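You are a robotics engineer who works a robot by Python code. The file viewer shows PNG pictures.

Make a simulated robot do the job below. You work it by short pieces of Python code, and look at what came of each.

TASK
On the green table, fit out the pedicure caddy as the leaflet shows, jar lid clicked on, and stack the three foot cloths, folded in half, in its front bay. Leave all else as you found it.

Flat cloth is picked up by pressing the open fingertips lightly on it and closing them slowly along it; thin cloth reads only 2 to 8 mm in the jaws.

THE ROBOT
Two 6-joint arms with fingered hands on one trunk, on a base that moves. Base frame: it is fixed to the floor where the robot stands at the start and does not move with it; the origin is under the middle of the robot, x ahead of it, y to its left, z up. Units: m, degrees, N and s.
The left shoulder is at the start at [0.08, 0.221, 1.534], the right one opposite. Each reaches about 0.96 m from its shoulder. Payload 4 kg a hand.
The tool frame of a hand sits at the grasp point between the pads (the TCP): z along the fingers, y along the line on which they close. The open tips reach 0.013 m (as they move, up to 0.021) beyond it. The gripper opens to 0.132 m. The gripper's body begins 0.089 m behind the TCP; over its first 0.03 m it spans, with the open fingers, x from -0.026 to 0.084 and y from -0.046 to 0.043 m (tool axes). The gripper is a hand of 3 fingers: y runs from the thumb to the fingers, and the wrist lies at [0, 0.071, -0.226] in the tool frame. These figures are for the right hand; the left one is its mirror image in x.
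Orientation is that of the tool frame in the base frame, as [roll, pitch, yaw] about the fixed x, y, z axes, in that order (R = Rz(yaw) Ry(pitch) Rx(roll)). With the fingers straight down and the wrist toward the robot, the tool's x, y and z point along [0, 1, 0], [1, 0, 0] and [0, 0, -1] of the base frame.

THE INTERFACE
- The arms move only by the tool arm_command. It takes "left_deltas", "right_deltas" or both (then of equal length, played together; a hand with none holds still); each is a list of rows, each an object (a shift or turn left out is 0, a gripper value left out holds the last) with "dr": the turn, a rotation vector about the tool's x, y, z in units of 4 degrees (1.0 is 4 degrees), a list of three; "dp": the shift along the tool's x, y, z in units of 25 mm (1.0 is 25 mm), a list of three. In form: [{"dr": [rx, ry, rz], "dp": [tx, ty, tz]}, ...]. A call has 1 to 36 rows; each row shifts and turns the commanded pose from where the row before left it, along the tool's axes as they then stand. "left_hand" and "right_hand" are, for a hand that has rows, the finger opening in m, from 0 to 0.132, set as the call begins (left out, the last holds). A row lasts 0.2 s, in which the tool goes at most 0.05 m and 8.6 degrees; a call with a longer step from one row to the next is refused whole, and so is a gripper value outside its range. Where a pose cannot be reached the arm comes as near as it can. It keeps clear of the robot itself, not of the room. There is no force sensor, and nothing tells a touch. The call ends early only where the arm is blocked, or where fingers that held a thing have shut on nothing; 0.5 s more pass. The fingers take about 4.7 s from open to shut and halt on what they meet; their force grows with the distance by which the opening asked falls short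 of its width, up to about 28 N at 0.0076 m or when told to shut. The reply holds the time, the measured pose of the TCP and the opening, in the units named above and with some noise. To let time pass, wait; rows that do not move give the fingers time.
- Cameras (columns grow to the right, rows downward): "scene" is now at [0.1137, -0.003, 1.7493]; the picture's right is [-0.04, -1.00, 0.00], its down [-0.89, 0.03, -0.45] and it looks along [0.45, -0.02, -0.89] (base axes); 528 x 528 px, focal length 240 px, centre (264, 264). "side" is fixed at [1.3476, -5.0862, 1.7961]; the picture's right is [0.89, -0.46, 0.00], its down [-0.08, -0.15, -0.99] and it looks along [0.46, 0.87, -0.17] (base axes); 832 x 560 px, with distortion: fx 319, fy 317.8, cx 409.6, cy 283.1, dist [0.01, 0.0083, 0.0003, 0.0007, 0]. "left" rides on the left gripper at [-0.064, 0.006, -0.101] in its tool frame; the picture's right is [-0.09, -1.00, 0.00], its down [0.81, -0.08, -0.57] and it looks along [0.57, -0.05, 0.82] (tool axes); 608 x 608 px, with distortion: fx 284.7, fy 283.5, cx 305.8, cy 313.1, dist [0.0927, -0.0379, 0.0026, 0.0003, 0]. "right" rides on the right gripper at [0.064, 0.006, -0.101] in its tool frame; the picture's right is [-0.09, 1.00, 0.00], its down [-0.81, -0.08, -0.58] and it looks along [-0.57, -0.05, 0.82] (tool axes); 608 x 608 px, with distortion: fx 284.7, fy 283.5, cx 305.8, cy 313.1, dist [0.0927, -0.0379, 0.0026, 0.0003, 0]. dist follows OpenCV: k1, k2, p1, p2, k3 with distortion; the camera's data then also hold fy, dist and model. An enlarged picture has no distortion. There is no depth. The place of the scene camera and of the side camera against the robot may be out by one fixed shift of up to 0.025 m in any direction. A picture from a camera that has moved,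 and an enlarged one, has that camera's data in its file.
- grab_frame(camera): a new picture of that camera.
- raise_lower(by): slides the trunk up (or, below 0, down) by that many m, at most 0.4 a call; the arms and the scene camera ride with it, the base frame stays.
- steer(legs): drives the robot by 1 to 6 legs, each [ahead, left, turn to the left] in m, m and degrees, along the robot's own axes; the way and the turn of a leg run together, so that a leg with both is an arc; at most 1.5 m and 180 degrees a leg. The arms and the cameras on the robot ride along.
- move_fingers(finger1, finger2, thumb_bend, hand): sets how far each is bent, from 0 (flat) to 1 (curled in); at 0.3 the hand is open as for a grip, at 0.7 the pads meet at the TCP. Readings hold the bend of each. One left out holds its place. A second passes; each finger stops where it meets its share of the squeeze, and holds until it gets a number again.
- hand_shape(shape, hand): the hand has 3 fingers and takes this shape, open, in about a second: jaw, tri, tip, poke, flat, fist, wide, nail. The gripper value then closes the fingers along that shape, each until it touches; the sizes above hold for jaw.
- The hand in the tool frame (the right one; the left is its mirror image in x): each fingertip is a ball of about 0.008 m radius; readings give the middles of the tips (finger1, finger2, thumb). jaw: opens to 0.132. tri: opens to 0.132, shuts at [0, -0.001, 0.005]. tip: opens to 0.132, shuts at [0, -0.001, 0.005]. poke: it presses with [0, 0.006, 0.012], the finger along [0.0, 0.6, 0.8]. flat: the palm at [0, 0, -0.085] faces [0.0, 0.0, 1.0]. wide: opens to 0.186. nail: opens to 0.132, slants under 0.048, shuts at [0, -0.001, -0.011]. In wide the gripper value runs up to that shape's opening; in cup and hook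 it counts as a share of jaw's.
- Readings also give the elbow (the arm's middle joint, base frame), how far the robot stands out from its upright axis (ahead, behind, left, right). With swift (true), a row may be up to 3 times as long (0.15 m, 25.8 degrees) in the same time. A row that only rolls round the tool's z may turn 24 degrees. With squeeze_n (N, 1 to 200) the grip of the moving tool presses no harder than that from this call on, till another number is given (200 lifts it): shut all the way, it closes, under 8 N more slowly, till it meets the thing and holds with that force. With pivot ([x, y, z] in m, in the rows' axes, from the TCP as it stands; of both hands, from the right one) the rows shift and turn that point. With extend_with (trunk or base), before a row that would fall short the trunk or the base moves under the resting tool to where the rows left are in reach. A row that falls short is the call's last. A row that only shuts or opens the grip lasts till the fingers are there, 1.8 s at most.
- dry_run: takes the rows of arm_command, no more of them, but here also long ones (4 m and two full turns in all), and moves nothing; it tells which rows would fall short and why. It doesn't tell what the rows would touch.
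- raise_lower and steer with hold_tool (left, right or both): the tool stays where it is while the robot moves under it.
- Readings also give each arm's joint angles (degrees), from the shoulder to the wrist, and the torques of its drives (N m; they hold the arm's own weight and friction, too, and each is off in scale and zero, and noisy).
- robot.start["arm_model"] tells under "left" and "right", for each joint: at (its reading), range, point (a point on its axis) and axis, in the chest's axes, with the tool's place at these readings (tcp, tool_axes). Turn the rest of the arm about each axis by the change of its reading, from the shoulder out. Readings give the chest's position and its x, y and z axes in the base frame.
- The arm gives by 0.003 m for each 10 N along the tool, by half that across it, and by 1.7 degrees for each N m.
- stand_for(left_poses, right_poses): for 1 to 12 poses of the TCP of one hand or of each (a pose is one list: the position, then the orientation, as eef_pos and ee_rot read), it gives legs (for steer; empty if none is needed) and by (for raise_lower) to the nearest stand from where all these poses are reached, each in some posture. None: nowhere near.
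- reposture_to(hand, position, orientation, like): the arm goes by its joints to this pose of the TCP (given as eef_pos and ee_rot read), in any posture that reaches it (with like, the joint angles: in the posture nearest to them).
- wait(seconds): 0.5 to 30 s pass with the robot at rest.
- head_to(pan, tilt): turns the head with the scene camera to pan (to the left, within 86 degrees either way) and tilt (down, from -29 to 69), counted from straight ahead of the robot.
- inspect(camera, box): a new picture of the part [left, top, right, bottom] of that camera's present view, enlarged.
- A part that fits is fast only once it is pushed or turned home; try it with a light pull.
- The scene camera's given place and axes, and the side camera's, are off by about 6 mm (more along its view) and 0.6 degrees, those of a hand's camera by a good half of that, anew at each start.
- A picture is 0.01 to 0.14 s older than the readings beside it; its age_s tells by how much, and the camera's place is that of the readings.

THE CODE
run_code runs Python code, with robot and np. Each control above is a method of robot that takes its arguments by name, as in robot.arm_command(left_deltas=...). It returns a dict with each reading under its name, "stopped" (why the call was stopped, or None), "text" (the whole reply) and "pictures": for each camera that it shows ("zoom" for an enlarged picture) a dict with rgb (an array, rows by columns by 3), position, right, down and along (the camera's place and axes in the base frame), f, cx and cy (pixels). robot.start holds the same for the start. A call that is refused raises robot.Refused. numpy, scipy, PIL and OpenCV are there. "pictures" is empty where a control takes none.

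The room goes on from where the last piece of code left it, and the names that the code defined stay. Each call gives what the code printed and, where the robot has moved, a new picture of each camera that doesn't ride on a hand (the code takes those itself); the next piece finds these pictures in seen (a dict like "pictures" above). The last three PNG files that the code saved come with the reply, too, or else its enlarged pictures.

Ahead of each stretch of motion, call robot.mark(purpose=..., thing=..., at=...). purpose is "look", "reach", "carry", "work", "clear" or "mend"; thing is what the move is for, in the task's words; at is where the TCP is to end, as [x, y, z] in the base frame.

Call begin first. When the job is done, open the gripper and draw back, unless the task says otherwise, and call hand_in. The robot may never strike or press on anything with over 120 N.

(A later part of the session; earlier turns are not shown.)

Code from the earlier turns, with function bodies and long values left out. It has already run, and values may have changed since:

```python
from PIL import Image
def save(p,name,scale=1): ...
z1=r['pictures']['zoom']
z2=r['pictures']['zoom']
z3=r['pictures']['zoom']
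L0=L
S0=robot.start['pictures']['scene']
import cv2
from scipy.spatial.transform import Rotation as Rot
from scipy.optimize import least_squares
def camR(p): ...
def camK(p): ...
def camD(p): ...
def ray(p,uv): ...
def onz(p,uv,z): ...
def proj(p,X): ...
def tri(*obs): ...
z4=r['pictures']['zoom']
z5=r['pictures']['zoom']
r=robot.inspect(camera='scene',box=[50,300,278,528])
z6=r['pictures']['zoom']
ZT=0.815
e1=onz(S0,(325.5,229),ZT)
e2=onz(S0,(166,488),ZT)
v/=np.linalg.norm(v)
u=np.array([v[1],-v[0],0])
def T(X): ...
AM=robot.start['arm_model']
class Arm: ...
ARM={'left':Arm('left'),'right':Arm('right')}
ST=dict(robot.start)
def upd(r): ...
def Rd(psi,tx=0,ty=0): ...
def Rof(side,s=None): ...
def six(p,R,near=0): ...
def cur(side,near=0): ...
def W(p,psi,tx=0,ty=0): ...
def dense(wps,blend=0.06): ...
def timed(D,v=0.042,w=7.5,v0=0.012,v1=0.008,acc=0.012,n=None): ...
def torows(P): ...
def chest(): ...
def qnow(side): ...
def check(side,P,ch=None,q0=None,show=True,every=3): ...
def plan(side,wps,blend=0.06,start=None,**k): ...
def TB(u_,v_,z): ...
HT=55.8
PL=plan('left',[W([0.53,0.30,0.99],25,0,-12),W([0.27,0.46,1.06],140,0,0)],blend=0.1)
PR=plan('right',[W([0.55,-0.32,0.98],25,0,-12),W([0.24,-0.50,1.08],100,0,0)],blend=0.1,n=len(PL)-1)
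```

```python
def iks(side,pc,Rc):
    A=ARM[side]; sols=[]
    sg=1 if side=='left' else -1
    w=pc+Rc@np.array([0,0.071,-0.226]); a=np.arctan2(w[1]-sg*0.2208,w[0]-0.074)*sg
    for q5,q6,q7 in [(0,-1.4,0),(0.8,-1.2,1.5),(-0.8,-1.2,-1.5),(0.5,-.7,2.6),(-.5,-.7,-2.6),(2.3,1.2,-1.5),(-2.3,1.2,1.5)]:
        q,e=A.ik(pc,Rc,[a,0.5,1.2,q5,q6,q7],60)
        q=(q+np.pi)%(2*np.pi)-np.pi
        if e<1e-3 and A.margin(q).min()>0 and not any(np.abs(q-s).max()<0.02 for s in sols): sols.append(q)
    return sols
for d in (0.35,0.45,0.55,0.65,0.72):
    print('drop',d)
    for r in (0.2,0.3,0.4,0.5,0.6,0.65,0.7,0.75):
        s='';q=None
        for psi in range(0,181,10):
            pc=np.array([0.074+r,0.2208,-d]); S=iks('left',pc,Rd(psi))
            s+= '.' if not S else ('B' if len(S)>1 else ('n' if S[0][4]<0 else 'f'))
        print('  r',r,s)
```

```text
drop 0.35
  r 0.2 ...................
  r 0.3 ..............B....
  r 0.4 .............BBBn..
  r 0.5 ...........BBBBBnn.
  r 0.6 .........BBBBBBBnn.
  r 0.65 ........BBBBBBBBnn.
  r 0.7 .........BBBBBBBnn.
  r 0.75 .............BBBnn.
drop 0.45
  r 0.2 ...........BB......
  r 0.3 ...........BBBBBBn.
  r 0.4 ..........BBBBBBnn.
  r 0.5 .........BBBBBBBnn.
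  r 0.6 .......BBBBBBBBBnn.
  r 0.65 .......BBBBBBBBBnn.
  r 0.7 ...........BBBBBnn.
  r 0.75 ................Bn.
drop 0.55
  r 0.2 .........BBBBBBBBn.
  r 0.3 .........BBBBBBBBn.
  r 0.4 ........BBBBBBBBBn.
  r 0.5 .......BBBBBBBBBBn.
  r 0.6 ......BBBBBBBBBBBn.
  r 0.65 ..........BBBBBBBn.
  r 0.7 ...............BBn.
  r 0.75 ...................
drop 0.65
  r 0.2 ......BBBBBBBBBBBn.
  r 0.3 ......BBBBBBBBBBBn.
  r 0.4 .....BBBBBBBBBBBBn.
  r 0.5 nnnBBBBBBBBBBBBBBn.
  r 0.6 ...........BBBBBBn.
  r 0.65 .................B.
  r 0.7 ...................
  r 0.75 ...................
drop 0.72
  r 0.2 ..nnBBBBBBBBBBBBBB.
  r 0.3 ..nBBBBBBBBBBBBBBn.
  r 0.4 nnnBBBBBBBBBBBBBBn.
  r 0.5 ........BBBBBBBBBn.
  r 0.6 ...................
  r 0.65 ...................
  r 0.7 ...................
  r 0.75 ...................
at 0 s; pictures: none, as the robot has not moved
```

```python
print('leaflet TR',tri((z1,(323,21)),(z3,(619,229))), 'BR',tri((z1,(470,274)),(z3,(604,296))))
TR=tri((z1,(323,21)),(z3,(619,229)))[0]; print(T(TR))
def handpts(side,gap=0.132):
    g=gap/2+0.008; P=[]
    for x,sg in[(0.012,1),(-0.012,1),(0,-1)]:
        for t in np.linspace(0,1,6): P.append([x,sg*(g*(1-t)+0.035*t),0.005-0.094*t,0.009+0.006*t])
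    P+=[[0,0,-0.115,0.05],[0.068,0.006,-0.108,0.022],[0,0.03,-0.17,0.045],[0,0.071,-0.226,0.06]]
    P=np.array(P)
    if side=='left':P[:,0]*=-1
    return P
def worldpts(side,w,gap=0.132):
    H=handpts(side,gap); return H[:,:3]@Rd(*w[3:]).T+w[:3],H[:,3]
LB0=np.array([0.6214,0.2956,ZT]);LB1=np.array([0.9711,0.0513,ZT]);LUP=TR-LB1
LEAF=np.array([LB0+(LB1-LB0)*a+LUP*b for a in np.linspace(0,1,45) for b in np.linspace(0,1,30)])
def clear(side,P,obs,gap=0.132):
    out=[]
    for w in P:
        X,r_=worldpts(side,w,gap); out.append((np.linalg.norm(X[:,None]-obs[None],axis=2)-r_[:,None]).min())
    return np.array(out)
def jpath(side,qs,ch=None,near=0,start=None):
    c,C=ch or chest(); A=ARM[side]; qs=np.array(qs)
    from scipy.interpolate import BSpline
    k=min(len(qs)-1,2); n=len(qs); kn=np.r_[[0]*k,np.linspace(0,1,n-k+1),[1]*k]
    Q=BSpline(kn,qs,k)(np.linspace(0,1,150)); D=[]
    for q in Q:
        p,R=A.fk(q); w=six(C@p+c,C@R,near); near=w[3]; D.append(w)
    D=np.array(D)
    if start is not None: D+= (start-D[0])*np.linspace(1,0,len(D))[:,None]
    return D
def solve(side,w,ch=None,flip=False):
    c,C=ch or chest(); S=iks(side,C.T@(w[:3]-c),C.T@Rd(*w[3:])); S=[q for q in S if (q[4]>0)==flip]
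    return S[0] if S else None
qL1=solve('left',W([0.33,0.58,1.02],190)); qR1=solve('right',W([0.21,-0.62,1.02],-208))
print(np.degrees(qL1),np.degrees(qR1))
qL0=qnow('left');qR0=qnow('right')
DL=jpath('left',[qL0,np.radians([14,20,72,5,-104,10]),qL1],start=cur('left'))
DR=jpath('right',[qR0,np.radians([14,20,72,5,-104,10]),qR1],start=cur('right'))
PL=timed(DL,w=8.2);PR=timed(DR,w=8.2);n=max(len(PL),len(PR))-1;PL=timed(DL,w=8.2,n=n);PR=timed(DR,w=8.2,n=n)
check('left',PL);check('right',PR)
print(clear('left',PL,LEAF).round(3)); print(np.array([(lambda X,r_:(X[:,2]-r_).min())(*worldpts('left',w)) for w in PL]).round(3))
print(robot.dry_run(left_deltas=torows(PL),right_deltas=torows(PR))['text'])
```

```text
leaflet TR (array([1.0335, 0.1721, 1.0934]), [5.8269083178402894e-05, 5.8269083178067746e-05]) BR (array([0.9611, 0.0508, 0.8277]), [0.0012181176013609486, 0.0012181176013606472])
[0.5586 0.0505]
[ 62.531    2.9663 107.5454  30.8393 -84.3916 131.6778] [ 79.5378   0.1759 110.7491  30.3877 -84.2693 132.6884]
0 [0.609 0.303 0.933 0.    0.    0.1  ] [   8.   44.   30.   -5. -113.   -8.] elbow [0.37 0.26 1.29] 
3 [ 0.618  0.333  0.923 11.     3.737 -9.119] [  11.   36.   44.   -2. -111.    1.] elbow [0.33 0.27 1.25] 
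6 [  0.611   0.391   0.927  30.901  12.073 -15.785] [  17.   28.   58.    3. -106.   15.] elbow [0.28 0.28 1.22] 
9 [  0.587   0.449   0.938  52.614  20.439 -16.114] [  23.   23.   68.    7. -103.   31.] elbow [0.25 0.29 1.2 ] 
12 [  0.549   0.5     0.951  75.231  26.376 -11.864] [  29.   19.   76.   11. -100.   46.] elbow [0.22 0.3  1.19] 
15 [ 0.504  0.539  0.963 98.123 28.334 -5.236] [ 35.  15.  83.  15. -96.  62.] elbow [0.19 0.3  1.18] 
18 [  0.455   0.565   0.975 120.757  25.893   1.304] [ 41.  12.  90.  19. -93.  78.] elbow [0.17 0.3  1.17] 
21 [  0.409   0.579   0.986 142.727  19.75    5.556] [ 47.   9.  95.  23. -91.  94.] elbow [0.14 0.29 1.17] 
24 [  0.369   0.583   0.998 163.795  11.382   6.034] [ 54.   6. 101.  26. -88. 110.] elbow [0.13 0.28 1.17] 
27 [  0.341   0.581   1.012 181.476   3.62    2.839] [ 60.   4. 105.  29. -86. 124.] elbow [0.11 0.28 1.16] 
30 [  0.33   0.58   1.02 190.     0.     0.  ] [ 63.   3. 108.  31. -84. 132.] elbow [0.11 0.27 1.16] 
left rows 30 worst margin(deg,row,joint) (np.float64(2.1), 1, 4) err 0.0000 max dq 5.7 min elbow z 1.16
0 [ 0.607 -0.308  0.933  0.     0.     0.1  ] [   8.   44.   31.   -6. -114.   -9.] elbow [ 0.36 -0.26  1.29] 
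3 [  0.615  -0.344   0.923 -12.554  -4.334  -9.703] [  12.   35.   46.   -2. -111.    1.] elbow [ 0.32 -0.27  1.25] 
6 [  0.601  -0.415   0.927 -34.401 -13.443 -15.586] [  19.   28.   59.    3. -106.   16.] elbow [ 0.28 -0.29  1.22] 
9 [  0.565  -0.485   0.938 -57.976 -22.219 -14.528] [  27.   22.   69.    8. -103.   32.] elbow [ 0.24 -0.3   1.2 ] 
12 [  0.512  -0.545   0.95  -82.382 -27.923  -8.742] [ 35.  18.  78.  11. -99.  48.] elbow [ 0.2  -0.31  1.19] 
15 [   0.449   -0.589    0.962 -107.023  -29.012   -0.928] [ 43.  14.  85.  15. -96.  63.] elbow [ 0.17 -0.31  1.18] 
18 [   0.384   -0.616    0.974 -131.408  -25.386    6.033] [ 51.  10.  92.  19. -93.  79.] elbow [ 0.15 -0.3   1.17] 
21 [   0.322   -0.628    0.985 -155.17   -18.282    9.766] [ 59.   7.  98.  22. -91.  95.] elbow [ 0.12 -0.29  1.17] 
24 [   0.267   -0.629    0.997 -178.102   -9.766    8.894] [ 68.   4. 103.  26. -88. 111.] elbow [ 0.1  -0.28  1.16] 
27 [   0.227   -0.624    1.011 -198.192   -2.743    3.876] [ 76.   1. 108.  29. -85. 125.] elbow [ 0.09 -0.27  1.16] 
30 [   0.21   -0.62    1.02 -208.      0.      0.  ] [ 80.   0. 111.  30. -84. 133.] elbow [ 0.09 -0.26  1.16] 
right rows 30 worst margin(deg,row,joint) (np.float64(1.8), 1, 4) err 0.0000 max dq 5.9 min elbow z 1.16
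[-0.004 -0.003 -0.005 -0.008 -0.008 -0.005  0.014  0.036  0.036  0.034  0.04   0.052  0.068  0.086  0.107  0.128  0.151  0.174  0.196  0.212  0.227
  0.242  0.256  0.271  0.284  0.295  0.305  0.313  0.319  0.324  0.327]
[0.919 0.913 0.904 0.897 0.892 0.889 0.888 0.888 0.89  0.892 0.895 0.898 0.902 0.906 0.911 0.916 0.921 0.927 0.933 0.939 0.945 0.951 0.958 0.966
 0.973 0.981 0.988 0.994 0.999 1.003 1.006]
every row is in reach
left fingertips at the last pose, as now bent (base frame): [[0.253, 0.579, 1.016], [0.257, 0.555, 1.016], [0.401, 0.593, 1.017]]
right fingertips at the last pose, as now bent (base frame): [[0.137, -0.595, 1.015], [0.148, -0.574, 1.016], [0.274, -0.655, 1.017]]
at 0 s; pictures: scene, side
```

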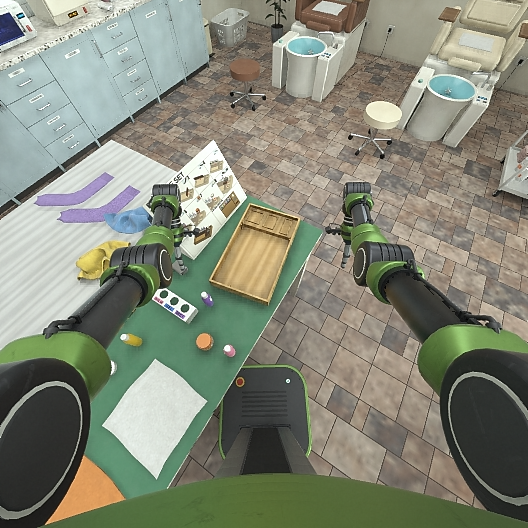

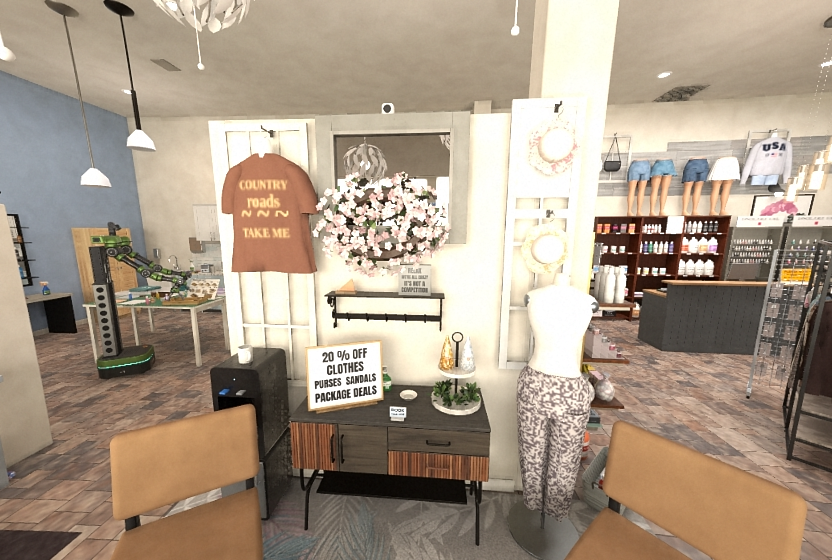

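```python
from scipy.interpolate import BSpline
def fkv(A,Q):
    n=len(Q);R=np.tile(np.eye(3),(n,1,1));t=np.zeros((n,3));Ps=[]
    for i in range(6):
        Ps.append(R@A.pt[i]+t)
        a=A.ax[i];K=np.array([[0,-a[2],a[1]],[a[2],0,-a[0]],[-a[1],a[0],0]]);th=(Q[:,i]-A.at[i])[:,None,None]
        Ri=np.eye(3)+np.sin(th)*K+(1-np.cos(th))*(K@K)
        t=np.einsum('nij,nj->ni',R,A.pt[i]-Ri@A.pt[i])+t;R=R@Ri
    return R@A.tcp+t,R@A.R0,Ps
def Rz(d): return Rot.from_euler('z',d,degrees=True).as_matrix()
def box(c,half,R=0): return (np.array(c,float),np.array(half,float),Rz(R) if np.isscalar(R) else R)
def sdf(X,obs):
    out=np.full(X.shape[:-1],9.)
    for c,h,R in obs:
        d=np.abs((X-c)@R)-h
        out=np.minimum(out,np.linalg.norm(np.maximum(d,0),axis=-1)+np.minimum(d.max(-1),0))
    return out
def optpath(side,q0,q1,obs,ch=None,gap=0.132,held=None,marg=0.035,nc=4,mid=None,wt=0.0,near=0,start=None,end=None,verbose=True,wr=0.25):
    c,C=ch or chest();A=ARM[side];H=handpts(side,gap)
    if held is not None:H=np.vstack([H,held])
    n=nc+2;kn=np.r_[[0]*3,np.linspace(0,1,n-2),[1]*3];ts=np.linspace(0,1,41);B=BSpline.design_matrix(ts,kn,3).toarray()
    g=np.array([kn[i+1:i+4].mean() for i in range(n)])
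    base=np.array([q0]+([] if mid is None else list(mid))+[q1]);X0=np.array([np.interp(g,np.linspace(0,1,len(base)),base[:,k]) for k in range(6)]).T
    def geo(Q):
        p,R,Ps=fkv(A,Q);p=p@C.T+c;R=C@R
        X=np.einsum('nij,kj->nki',R,H[:,:3])+p[:,None]
        el=Ps[2]@C.T+c;wr_=Ps[4]@C.T+c
        Xa=np.stack([el,el*.66+wr_*.34,el*.33+wr_*.67],1)
        return p,R,np.concatenate([sdf(X,obs)-H[:,3],sdf(Xa,obs)-0.065],1)
    p_,R_,d_=geo(np.array([q0,q1]))
    mg=np.minimum(marg,np.minimum(d_[0][None]+ts[:,None]*0.35,d_[1][None]+(1-ts[:,None])*0.35))
    def res(x):
        CP=np.vstack([q0,x.reshape(-1,6),q1]);Q=B@CP;p,R,d=geo(Q)
        lim=np.maximum(0,np.radians(3)-np.minimum(Q-A.rng[:,0],A.rng[:,1]-Q))[1:-1]
        return np.r_[(np.diff(Q,axis=0)*[.3,.3,.2,.1,.1,.1]).ravel(),np.diff(p,axis=0).ravel(),wr*0.7*np.diff(R,axis=0).ravel(),6*np.maximum(0,mg-d).ravel(),3*lim.ravel(),wt*R[:,:2,2].ravel()]
    s=least_squares(res,X0[1:-1].ravel(),max_nfev=60)
    CP=np.vstack([q0,s.x.reshape(-1,6),q1]);Q=BSpline(kn,CP,3)(np.linspace(0,1,160));p,R,d=geo(Q);D=[]
    if start is not None: near=start[3]
    for a,b in zip(p,R): w=six(a,b,near);near=w[3];D.append(w)
    D=np.array(D);f=np.linspace(0,1,len(D))[:,None]
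    if start is not None: D=D+(start-D[0])*(1-f)
    if end is not None:
        e=end-D[-1]; e[3]=(e[3]+180)%360-180; D=D+e*f
    if verbose: print('clear',d.min(1)[::10].round(3),'max tilt %.0f'%np.linalg.norm(D[:,4:],axis=1).max(),'len %.2f'%np.linalg.norm(np.diff(D[:,:3],axis=0),axis=1).sum())
    return D
def leafbox():
    ex=(LB1-LB0);l=np.linalg.norm(ex);ex/=l;ey=LUP-ex*(LUP@ex);h=np.linalg.norm(ey);ey/=h
    return box((LB0+LB1)/2+ey*h/2+np.cross(ex,ey)*-0.01,[l/2,h/2,0.005],np.array([ex,ey,np.cross(ex,ey)]).T)
OB0=[leafbox(),box(TB(0.34,0.78,0.815),[0.34,0.78,0.045],HT),box(TB(0.57,0.577,0.865),[0.02,0.02,0.055],HT),box(TB(0.245,0.574,0.865),[0.02,0.02,0.055],HT),box(TB(0.38,0.84,0.865),[0.02,0.02,0.055],HT),box(TB(0.57,0.92,0.85),[0.06,0.2,0.05],HT)]
DL=optpath('left',qL0,qL1,OB0,start=cur('left'),marg=0.05,mid=[np.radians([14,10,95,5,-104,10])])
DR=optpath('right',qR0,qR1,OB0,start=cur('right'),marg=0.05)
PL=timed(DL,w=8.2);PR=timed(DR,w=8.2);n=max(len(PL),len(PR))-1;PL=timed(DL,w=8.2,n=n);PR=timed(DR,w=8.2,n=n)
check('left',PL,every=2);check('right',PR)
print(clear('left',PL,LEAF).round(3)); print(np.array([(lambda X,r_:(X[:,2]-r_).min())(*worldpts('left',w)) for w in PL]).round(3))
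print(robot.dry_run(left_deltas=torows(PL),right_deltas=torows(PR))['text'])
```

```text
clear [0.001 0.025 0.045 0.053 0.053 0.049 0.058 0.07  0.083 0.088 0.08  0.081 0.087 0.091 0.09  0.095] max tilt 25 len 0.61
clear [0.067 0.071 0.108 0.142 0.168 0.187 0.209 0.231 0.256 0.283 0.314 0.35  0.389 0.391 0.388 0.384] max tilt 8 len 0.57
0 [0.609 0.303 0.933 0.    0.    0.1  ] [   8.   44.   30.   -5. -113.   -8.] elbow [0.37 0.26 1.29] 
2 [ 0.641  0.271  0.935  0.974 -0.511 -8.818] [   5.   40.   39.   -2. -110.   -5.] elbow [0.35 0.24 1.27] 
4 [  0.666   0.225   0.95    8.419  -2.017 -21.916] [   2.   31.   57.    7. -106.    5.] elbow [0.31 0.23 1.23] 
6 [  0.627   0.234   0.963  23.829  -0.521 -25.312] [   5.   20.   76.   15. -109.   19.] elbow [0.25 0.24 1.2 ] 
8 [  0.577   0.272   0.968  39.866   3.212 -22.845] [  10.   13.   87.   21. -112.   31.] elbow [0.2  0.24 1.18] 
10 [  0.546   0.309   0.971  55.873   7.387 -20.256] [  15.    9.   93.   25. -111.   43.] elbow [0.17 0.25 1.17] 
12 [  0.526   0.345   0.974  71.9    11.012 -17.452] [  20.    7.   96.   28. -107.   54.] elbow [0.16 0.25 1.17] 
14 [  0.51    0.38    0.976  87.921  13.459 -14.127] [  25.    5.   98.   30. -103.   65.] elbow [0.15 0.25 1.16] 
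16 [  0.493   0.414   0.979 103.879  14.402 -10.471] [ 30.   5.  99.  31. -99.  75.] elbow [0.14 0.25 1.16] 
18 [  0.472   0.447   0.984 119.694  13.706  -6.792] [ 35.   4. 101.  33. -95.  86.] elbow [0.13 0.26 1.16] 
20 [  0.443   0.48    0.991 135.306  11.486  -3.412] [ 41.   3. 103.  34. -93.  96.] elbow [0.12 0.26 1.16] 
22 [  0.409   0.51    0.999 150.782   8.268  -0.782] [ 48.   3. 105.  34. -91. 106.] elbow [0.12 0.26 1.16] 
24 [  0.375   0.538   1.008 166.246   4.69    0.685] [ 54.   2. 106.  33. -89. 116.] elbow [0.11 0.26 1.16] 
26 [  0.348   0.561   1.015 179.569   1.823   0.769] [ 59.   3. 107.  32. -87. 125.] elbow [0.11 0.27 1.16] 
28 [  0.334   0.576   1.019 187.751   0.352   0.227] [ 62.   3. 108.  31. -85. 130.] elbow [0.11 0.27 1.16] 
29 [  0.33   0.58   1.02 190.     0.     0.  ] [ 63.   3. 108.  31. -84. 132.] elbow [0.11 0.27 1.16] 
left rows 29 worst margin(deg,row,joint) (np.float64(2.9), 1, 4) err 0.0000 max dq 10.1 min elbow z 1.16
0 [ 0.607 -0.308  0.933  0.     0.     0.1  ] [   8.   44.   31.   -6. -114.   -9.] elbow [ 0.36 -0.26  1.29] 
3 [  0.603  -0.342   0.894 -15.428  -2.396  -6.065] [  13.   40.   32.    1. -105.    3.] elbow [ 0.34 -0.28  1.27] 
6 [  0.575  -0.389   0.881 -39.394  -5.245  -6.223] [  20.   33.   41.   10. -105.   19.] elbow [ 0.3  -0.3   1.24] 
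9 [  0.528  -0.432   0.897 -63.241  -5.155  -1.66 ] [  28.   27.   54.   20. -110.   37.] elbow [ 0.26 -0.32  1.22] 
12 [  0.477  -0.474   0.915 -87.2    -4.365   1.704] [  37.   21.   67.   28. -111.   56.] elbow [ 0.22 -0.32  1.2 ] 
15 [   0.43    -0.51     0.929 -111.28    -3.426    3.348] [  45.   16.   77.   33. -107.   72.] elbow [ 0.18 -0.32  1.18] 
18 [   0.383   -0.543    0.946 -135.363   -1.856    3.922] [  54.   11.   86.   36. -102.   88.] elbow [ 0.14 -0.31  1.17] 
21 [   0.328   -0.572    0.969 -159.435   -0.133    3.694] [ 62.   7.  95.  37. -96. 103.] elbow [ 0.12 -0.29  1.17] 
24 [   0.269   -0.598    0.995 -183.493    0.834    2.509] [ 71.   3. 104.  34. -91. 118.] elbow [ 0.1  -0.28  1.16] 
27 [   0.224   -0.615    1.014 -202.196    0.431    0.715] [ 78.   1. 109.  31. -86. 129.] elbow [ 0.09 -0.26  1.16] 
29 [   0.21   -0.62    1.02 -208.      0.      0.  ] [ 80.   0. 111.  30. -84. 133.] elbow [ 0.09 -0.26  1.16] 
right rows 29 worst margin(deg,row,joint) (np.float64(3.4), 11, 4) err 0.0000 max dq 6.2 min elbow z 1.16
[-0.004 -0.001  0.007  0.021  0.036  0.046  0.047  0.045  0.041  0.044  0.056  0.076  0.1    0.121  0.116  0.116  0.123  0.131  0.138  0.149  0.165
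  0.184  0.205  0.227  0.251  0.274  0.293  0.308  0.32   0.327]
[0.919 0.915 0.909 0.907 0.909 0.915 0.921 0.926 0.93  0.933 0.936 0.938 0.94  0.942 0.945 0.947 0.951 0.954 0.959 0.964 0.97  0.975 0.981 0.987
 0.992 0.997 1.    1.003 1.005 1.006]
every row is in reach
left fingertips at the last pose, as now bent (base frame): [[0.252, 0.579, 1.016], [0.257, 0.556, 1.016], [0.401, 0.593, 1.017]]
right fingertips at the last pose, as now bent (base frame): [[0.136, -0.596, 1.016], [0.148, -0.575, 1.016], [0.274, -0.655, 1.017]]
at 0 s; pictures: scene, side
```

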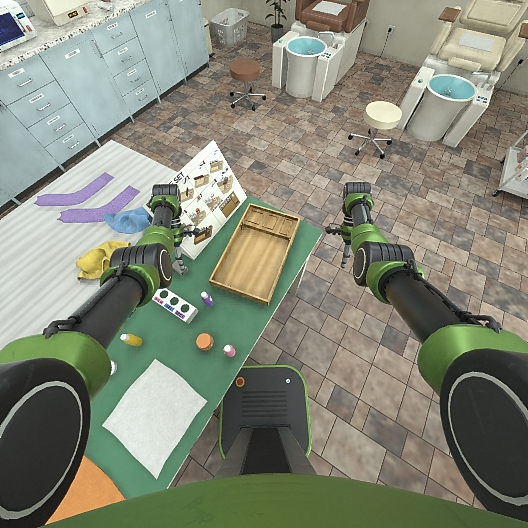

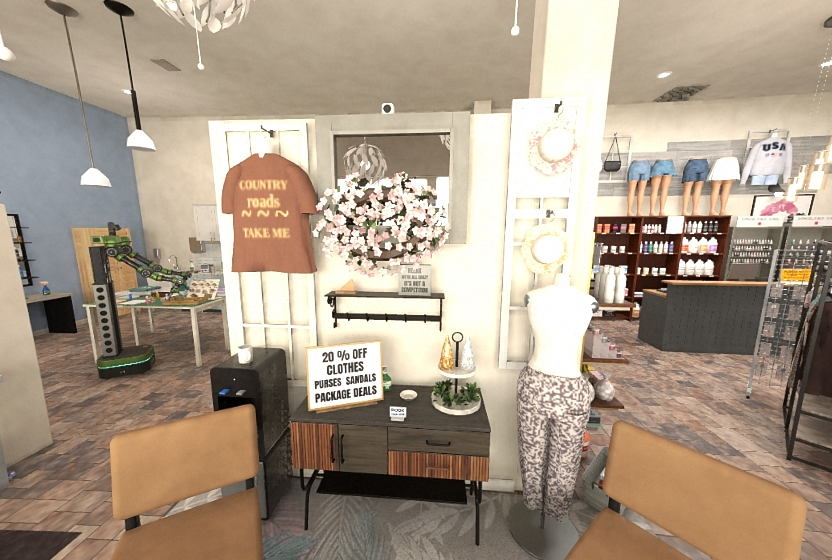

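```python
def go(left=None,right=None,lh=None,rh=None,**k):
    a={}
    if left is not None and right is not None:
        n=max(len(left),len(right))
        left=np.vstack([left]+[left[-1:]]*(n-len(left)));right=np.vstack([right]+[right[-1:]]*(n-len(right)))
    if left is not None:a['left_deltas']=torows(left)
    if right is not None:a['right_deltas']=torows(right)
    if lh is not None:a['left_hand']=lh
    if rh is not None:a['right_hand']=rh
    r=upd(robot.arm_command(**a,**k))
    print('t',r['t'],'stopped',r['stopped'])
    for s,P in(('left',left),('right',right)):
        if P is not None:
            c_=cur(s,P[-1][3]); CMD[s]=P[-1].copy()
            print(s,'at',c_.round(4),'err',((c_-P[-1])*[1e3,1e3,1e3,1,1,1]).round(1),'gap',r[s+'_finger_gap'],'q',r[s+'_joint angles'])
    return r
CMD={}
robot.mark(purpose='reach',thing='short divider (hands up and clear for the drive to the table)',at=[0.33,0.58,1.07])
r=upd(robot.raise_lower(by=0.05)); print(r['text'])
qL0=qnow('left');qR0=qnow('right')
DL=optpath('left',qL0,qL1,OB0,start=cur('left'),marg=0.055,mid=[np.radians([14,20,75,5,-104,10])])
DR=optpath('right',qR0,qR1,OB0,start=cur('right'),marg=0.055)
PL=timed(DL,w=8.2);PR=timed(DR,w=8.2);n=max(len(PL),len(PR))-1;PL=timed(DL,w=8.2,n=n);PR=timed(DR,w=8.2,n=n)
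check('left',PL,every=2);check('right',PR,show=False)
print(clear('left',PL,LEAF).round(3)); print(np.array([(lambda X,r_:(X[:,2]-r_).min())(*worldpts('left',w)) for w in PL]).round(3))
print(robot.dry_run(left_deltas=torows(PL),right_deltas=torows(PR))['text'])
L1=robot.grab_frame(camera='left')['pictures']['left']; save(L1,'a.png',1.5)
```

```text
t: 1.3
left_eef_pos: [0.6092, 0.3036, 0.9829]
left_ee_rot: [-179.8, 0.0, 90.0]
left_finger_gap: 0.132
left_shape: jaw
left_bend: [0.3, 0.3, 0.3]
left_fingertips: [[-0.0126, 0.0741, 0.0049], [0.0119, 0.0742, 0.004], [0.0, -0.0748, 0.0039]]
left_joint angles: [7.9, 41.9, 0.0, 34.3, -5.6, -115.7, -8.5]
left_joint torques: [-1.76, 19.57, 0.37, 6.16, -0.33, -0.48, -0.14]
left_elbow: [0.356, 0.259, 1.33]
right_eef_pos: [0.6076, -0.308, 0.9825]
right_ee_rot: [-179.9, 0.0, 90.0]
right_finger_gap: 0.132
right_shape: jaw
right_bend: [0.3, 0.3, 0.3]
right_fingertips: [[0.0119, 0.0746, 0.0051], [-0.0121, 0.0741, 0.0054], [-0.0002, -0.0752, 0.0043]]
right_joint angles: [8.3, 41.5, 0.0, 35.0, -5.9, -115.9, -9.0]
right_joint torques: [0.91, 19.6, -1.06, 7.18, -0.21, -0.74, -0.08]
right_elbow: [0.354, -0.261, 1.328]
trunk travel left (down, up): [-0.836, 0.004]
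robot x, y, heading: [0.0004, 0.0011, -0.1]
stands out: [0.74, 0.29, 0.35, 0.35]
chest position: [0.0063, 0.0, 1.5835]
chest axes: [[1.0, 0.0, -0.004], [0.0, 1.0, 0.0], [0.004, 0.0, 1.0]]
head pan, tilt: [-2.2, 62.9]
clear [0.023 0.045 0.056 0.057 0.06  0.054 0.06  0.074 0.086 0.091 0.089 0.094 0.106 0.121 0.127 0.137] max tilt 25 len 0.56
clear [0.114 0.105 0.129 0.159 0.178 0.2   0.222 0.245 0.269 0.297 0.328 0.364 0.403 0.425 0.422 0.419] max tilt 8 len 0.57
0 [0.609 0.304 0.983 0.    0.    0.2  ] [   8.   44.   30.   -6. -114.   -8.] elbow [0.37 0.26 1.34] 
2 [ 0.62   0.265  0.96   0.29  -3.964 -6.717] [   6.   39.   36.    0. -109.   -7.] elbow [0.34 0.25 1.32] 
4 [  0.611   0.23    0.947   8.127 -11.141 -17.361] [   7.   27.   55.   12. -106.   -3.] elbow [0.28 0.24 1.27] 
6 [  0.573   0.263   0.967  23.45  -11.872 -22.008] [  14.   16.   72.   22. -111.    6.] elbow [0.22 0.26 1.23] 
8 [  0.545   0.302   0.982  39.685  -8.161 -23.872] [  21.   11.   82.   28. -112.   18.] elbow [0.18 0.26 1.22] 
10 [  0.527   0.336   0.988  55.852  -3.491 -23.875] [  26.    8.   86.   33. -110.   30.] elbow [0.16 0.26 1.22] 
12 [  0.51    0.368   0.992  71.896   0.692 -22.118] [  30.    6.   89.   37. -107.   42.] elbow [0.15 0.26 1.21] 
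14 [  0.494   0.398   0.996  87.789   3.752 -19.085] [  34.    5.   92.   40. -103.   54.] elbow [0.14 0.26 1.21] 
16 [  0.475   0.428   1.002 103.537   5.518 -15.369] [  39.    4.   94.   41. -100.   66.] elbow [0.13 0.26 1.21] 
18 [  0.453   0.458   1.012 119.189   6.196 -11.484] [ 43.   3.  97.  42. -97.  78.] elbow [0.12 0.26 1.21] 
20 [  0.427   0.488   1.026 134.794   6.004  -7.742] [ 48.   3. 100.  42. -94.  90.] elbow [0.12 0.26 1.21] 
22 [  0.399   0.517   1.041 150.388   5.032  -4.405] [ 52.   2. 103.  40. -91. 102.] elbow [0.11 0.26 1.21] 
24 [  0.371   0.544   1.054 166.002   3.368  -1.796] [ 57.   2. 105.  37. -89. 113.] elbow [0.11 0.27 1.21] 
26 [  0.347   0.565   1.064 179.452   1.535  -0.402] [ 60.   3. 107.  34. -86. 124.] elbow [0.11 0.27 1.21] 
28 [  0.334   0.577   1.069 187.719   0.331  -0.021] [ 62.   3. 107.  32. -85. 130.] elbow [0.11 0.27 1.21] 
29 [  0.331   0.58    1.07  190.     -0.      0.017] [ 63.   3. 108.  31. -84. 132.] elbow [0.11 0.27 1.21] 
left rows 29 worst margin(deg,row,joint) (np.float64(3.3), 7, 4) err 0.0000 max dq 10.3 min elbow z 1.21
right rows 29 worst margin(deg,row,joint) (np.float64(3.4), 11, 4) err 0.0000 max dq 6.2 min elbow z 1.21
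[0.015 0.021 0.032 0.046 0.055 0.054 0.049 0.046 0.051 0.061 0.078 0.1   0.124 0.14  0.142 0.148 0.155 0.158 0.164 0.173 0.185 0.199 0.216 0.235
 0.256 0.276 0.293 0.307 0.317 0.323]
[0.969 0.957 0.937 0.918 0.913 0.922 0.934 0.945 0.952 0.957 0.961 0.965 0.969 0.973 0.977 0.981 0.986 0.991 0.996 1.002 1.008 1.016 1.023 1.031
 1.038 1.044 1.049 1.052 1.054 1.056]
every row is in reach
left fingertips at the last pose, as now bent (base frame): [[0.253, 0.578, 1.065], [0.257, 0.555, 1.065], [0.402, 0.592, 1.067]]
right fingertips at the last pose, as now bent (base frame): [[0.137, -0.596, 1.066], [0.148, -0.575, 1.066], [0.274, -0.655, 1.067]]
at 1 s; pictures: scene, side, a.png
```

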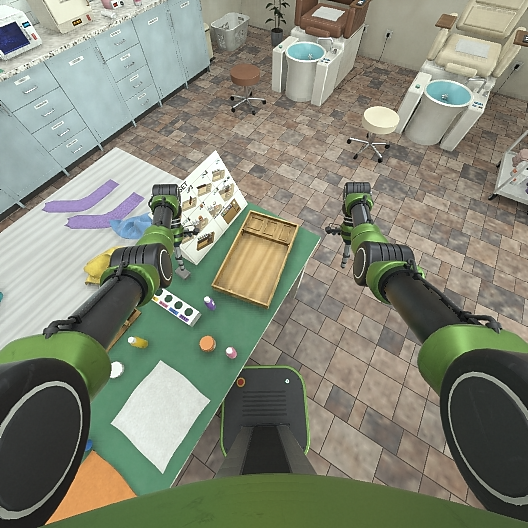

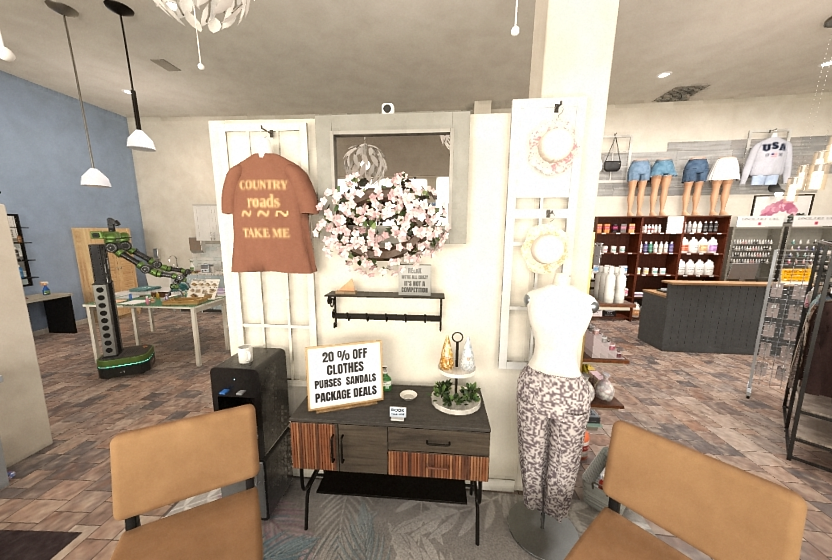

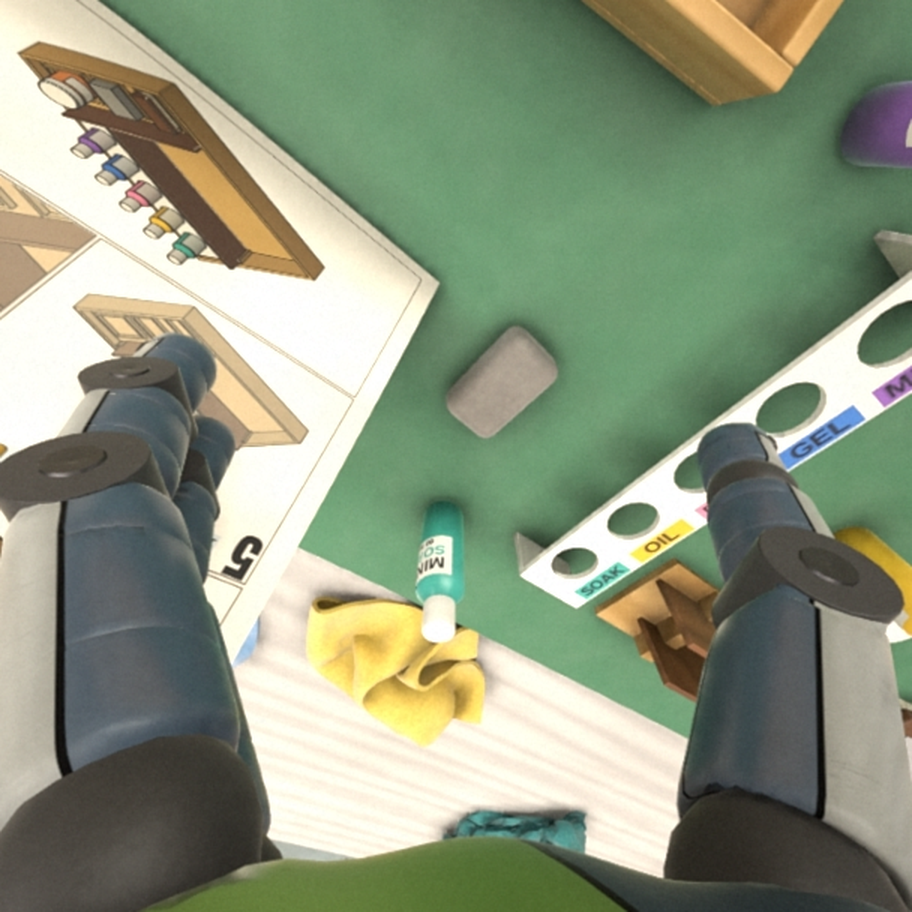

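```python
def state_of(r): return {k:v_ for k,v_ in r.items() if k not in('pictures','text')}
def mosaic(cam,bx=None,scale=3):
    N=528 if cam=='scene' else 608
    if bx is None:bx=[0,0,N,N]
    step=N/scale; nx=int(np.ceil((bx[2]-bx[0])/(step*0.92)));ny=int(np.ceil((bx[3]-bx[1])/(step*0.92)))
    tiles=[];sts=[]
    for y in (np.linspace(bx[1],bx[3]-step,ny) if ny>1 else [min(max(0,(bx[1]+bx[3]-step)/2),N-step)]):
        for x in (np.linspace(bx[0],bx[2]-step,nx) if nx>1 else [min(max(0,(bx[0]+bx[2]-step)/2),N-step)]):
            r=robot.inspect(camera=cam,box=[int(x),int(y),min(N,int(x)+int(step)),min(N,int(y)+int(step))]);tiles.append(r['pictures']['zoom']);sts.append(state_of(r))
    f=(239.9 if cam=='scene' else 284.7)*scale
    lo=np.min([[(-t['cx'])/t['f'],(-t['cy'])/t.get('fy',t['f'])] for t in tiles],0)*f
    hi=np.max([[(t['rgb'].shape[1]-1-t['cx'])/t['f'],(t['rgb'].shape[0]-1-t['cy'])/t.get('fy',t['f'])] for t in tiles],0)*f
    lo=np.ceil(lo);wh=(hi-lo).astype(int);acc=np.zeros((wh[1],wh[0],3),np.float32);ws=np.zeros((wh[1],wh[0]),np.float32)
    for t in tiles:
        sx=f/t['f'];sy=f/t.get('fy',t['f']);M=np.array([[sx,0,-t['cx']*sx-lo[0]],[0,sy,-t['cy']*sy-lo[1]]])
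        h,w=t['rgb'].shape[:2];wy=np.minimum(np.arange(h),np.arange(h)[::-1]).astype(np.float32);wx=np.minimum(np.arange(w),np.arange(w)[::-1]).astype(np.float32)
        wt=cv2.warpAffine(np.minimum(np.minimum(wy[:,None],wx[None]),30)+1e-3,M,tuple(int(x) for x in wh))
        acc+=cv2.warpAffine(t['rgb'].astype(np.float32),M,tuple(int(x) for x in wh),flags=cv2.INTER_CUBIC,borderMode=cv2.BORDER_REPLICATE)*wt[...,None];ws+=wt
    out={k:np.mean([t[k] for t in tiles],0) for k in('position','right','down','along')}
    out.update(rgb=np.clip(acc/np.maximum(ws,1e-6)[...,None],0,255).astype(np.uint8),f=f,cx=-lo[0],cy=-lo[1],cam=cam)
    st=dict(sts[-1])
    for k in st:
        if k.endswith('eef_pos') or k in('chest position','chest axes','robot x, y, heading'): st[k]=np.mean([s[k] for s in sts],0)
        if k.endswith('ee_rot'): st[k]=Rot.from_euler('xyz',[s[k] for s in sts],degrees=True).mean().as_euler('xyz',degrees=True)
    out['st']=st; out['tiles']=[{a:b for a,b in t.items() if a!='rgb'} for t in tiles]
    return out
import time;t0=time.time()
M_L1=mosaic('left',scale=3);M_S1=mosaic('scene',[60,130,340,480],scale=5);print(time.time()-t0,M_L1['rgb'].shape,M_S1['rgb'].shape,M_L1['tiles'][:2])
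r=go(PL,PR)
if not r['stopped']:
    M_L2=mosaic('left',scale=3);M_S2=mosaic('scene',[20,130,340,500],scale=5)
    save(M_S2,'a.png',0.6);save(M_L2,'b.png',0.55)
```

```text
22.44109344482422 (1802, 1824, 3) (1742, 1392, 3) [{'position': array([0.6163, 0.2388, 1.0842]), 'right': array([-0.9956, -0.0931,  0.0037]), 'down': array([-0.0741,  0.8156,  0.5738]), 'along': array([-0.0565,  0.571 , -0.819 ]), 'f': 823.4, 'cx': 890.5, 'cy': 916.5, 'age_s': 0.019}, {'position': array([0.6163, 0.2388, 1.0842]), 'right': array([-0.9956, -0.0931,  0.0037]), 'down': array([-0.0741,  0.8156,  0.5738]), 'along': array([-0.0565,  0.571 , -0.819 ]), 'f': 882.5, 'cx': 512.4, 'cy': 938.0, 'age_s': 0.019}]
t 8.6 stopped None
left at [  0.3281   0.5795   1.0706 189.9003  -0.0469  -0.3127] err [-2.4 -0.5  0.9 -0.1 -0.  -0.3] gap 0.132 q [63.1, 2.7, 0.0, 108.0, 31.4, -84.7, 131.3]
right at [   0.2081   -0.6203    1.0706 -207.9       0.0884   -0.0468] err [-2.4 -0.3  0.9  0.1  0.1 -0.1] gap 0.132 q [80.1, 0.2, 0.0, 110.9, 30.8, -84.8, 132.3]
at 9 s; pictures: scene, side, a.png, b.png
```

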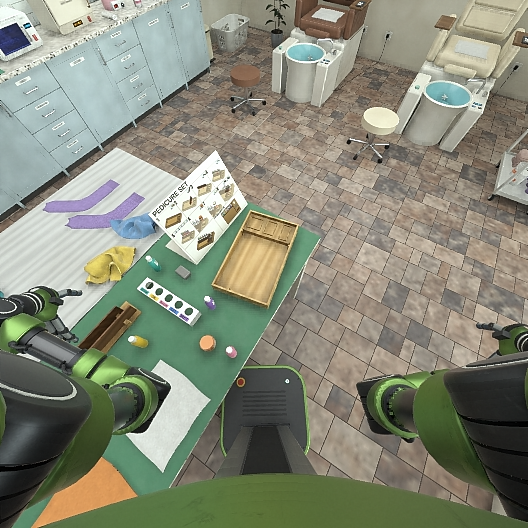

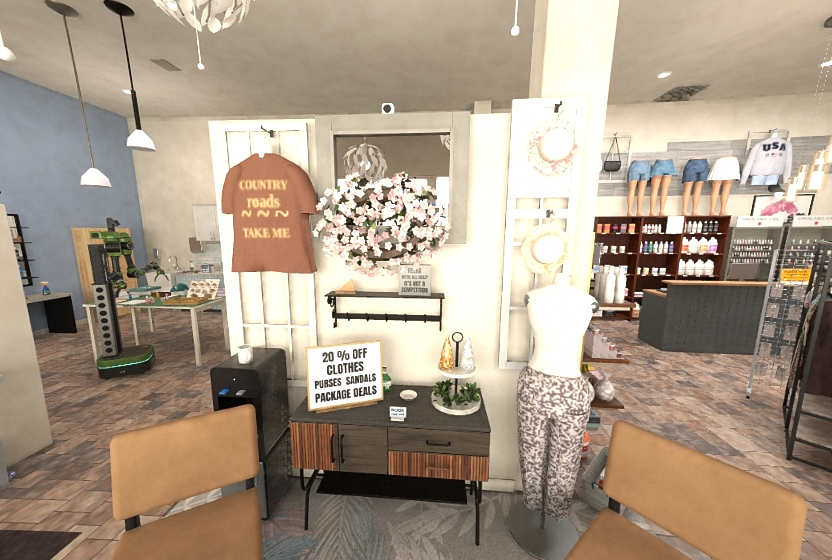

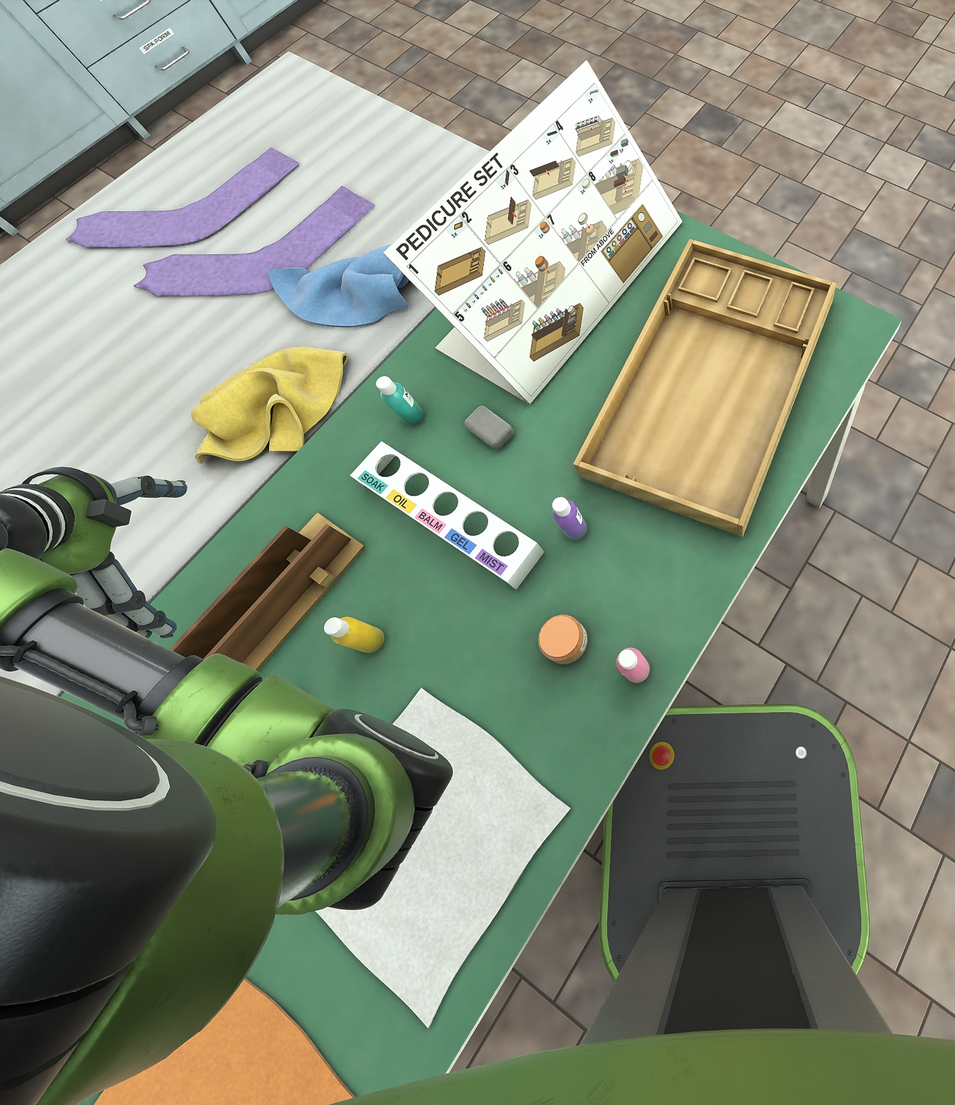

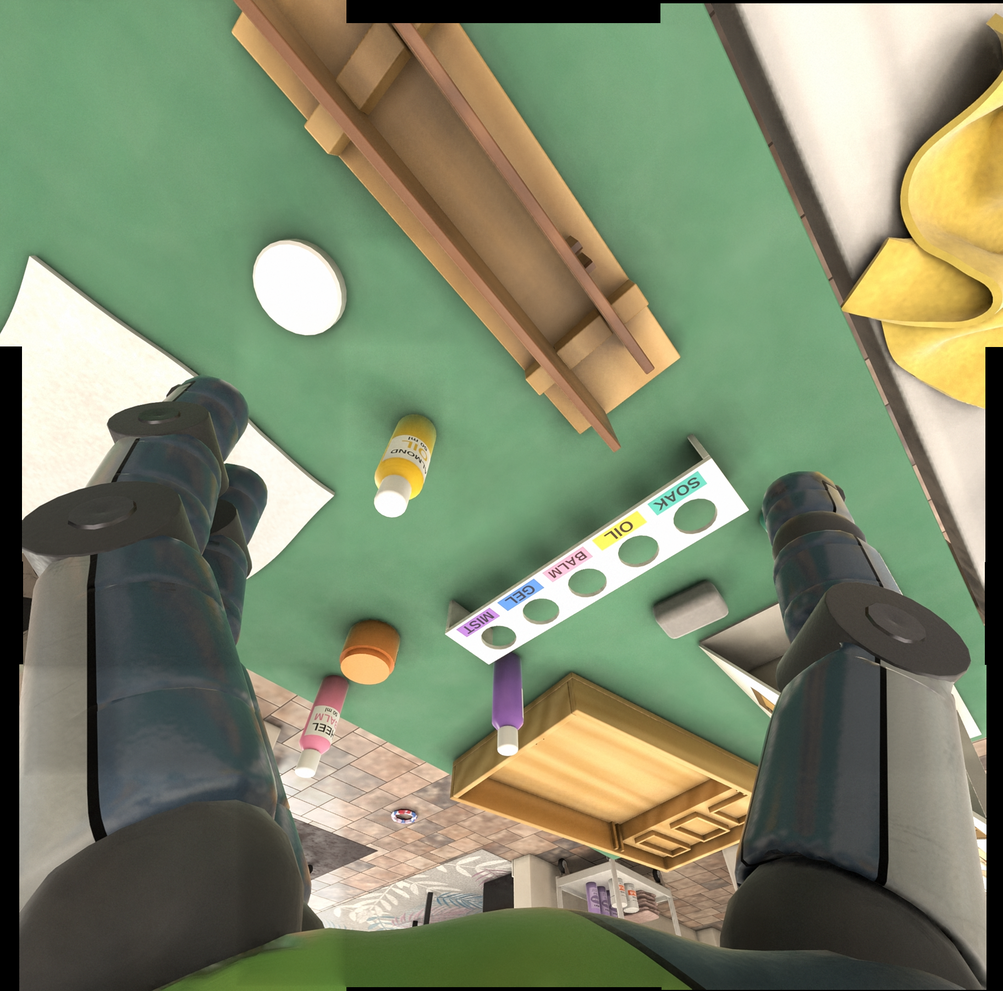

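```python
from PIL import ImageDraw
def crop(p,c,half,out=900,name=None,marks=None,lines=None,grid=True,gain=1.0):
    if np.isscalar(half):half=(half,half)
    s=out/(2*max(half));x0=c[0]-half[0];y0=c[1]-half[1]
    im=cv2.warpAffine(p['rgb'],np.array([[s,0,-x0*s],[0,s,-y0*s]]),(int(2*half[0]*s),int(2*half[1]*s)),flags=cv2.INTER_CUBIC)
    if gain!=1: im=(255*(im/255.)**(1/gain)).astype(np.uint8)
    q=dict(p);q.update(rgb=im,f=p['f']*s,cx=(p['cx']-x0)*s,cy=(p['cy']-y0)*s)
    if 'fy' in p:q['fy']=p['fy']*s
    if name: draw(q,name,marks,lines)
    return q
def draw(q,name,marks=None,lines=None,ret=False):
    im=q['rgb'].copy()
    if lines is not None:
        for a,b in lines:
            if min((np.array(a)-q['position'])@q['along'],(np.array(b)-q['position'])@q['along'])<0.01: continue
            uv=proj(q,np.array([a,b],float))
            if np.abs(uv).max()<1e5: cv2.line(im,tuple((uv[0]*16).astype(int).tolist()),tuple((uv[1]*16).astype(int).tolist()),(255,0,0),1,cv2.LINE_AA,4)
    if marks is not None:
        for uv in proj(q,np.array(marks,float).reshape(-1,3)):
            if np.abs(uv).max()<1e5: cv2.circle(im,tuple((uv*16).astype(int).tolist()),40,(0,0,255),1,cv2.LINE_AA,4)
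    if ret: return im
    Image.fromarray(im).save(name)
zd=robot.inspect(camera='left',box=[300,120,440,280])['pictures']['zoom'];save(zd,'a.png',1.5)
M_S2c=mosaic('scene',[205,205,305,310],scale=6)
c1=crop(M_S2c,proj(M_S2c,[0.64,0.0,0.85]),300,1100,'b.png')
c2=crop(M_S2,(560,330),230,1100,'c.png')
c2=crop(M_S2,(540/0.6,240/0.6),290,1100,'c.png')
```

```text
at 9 s; pictures: a.png, b.png, c.png
```

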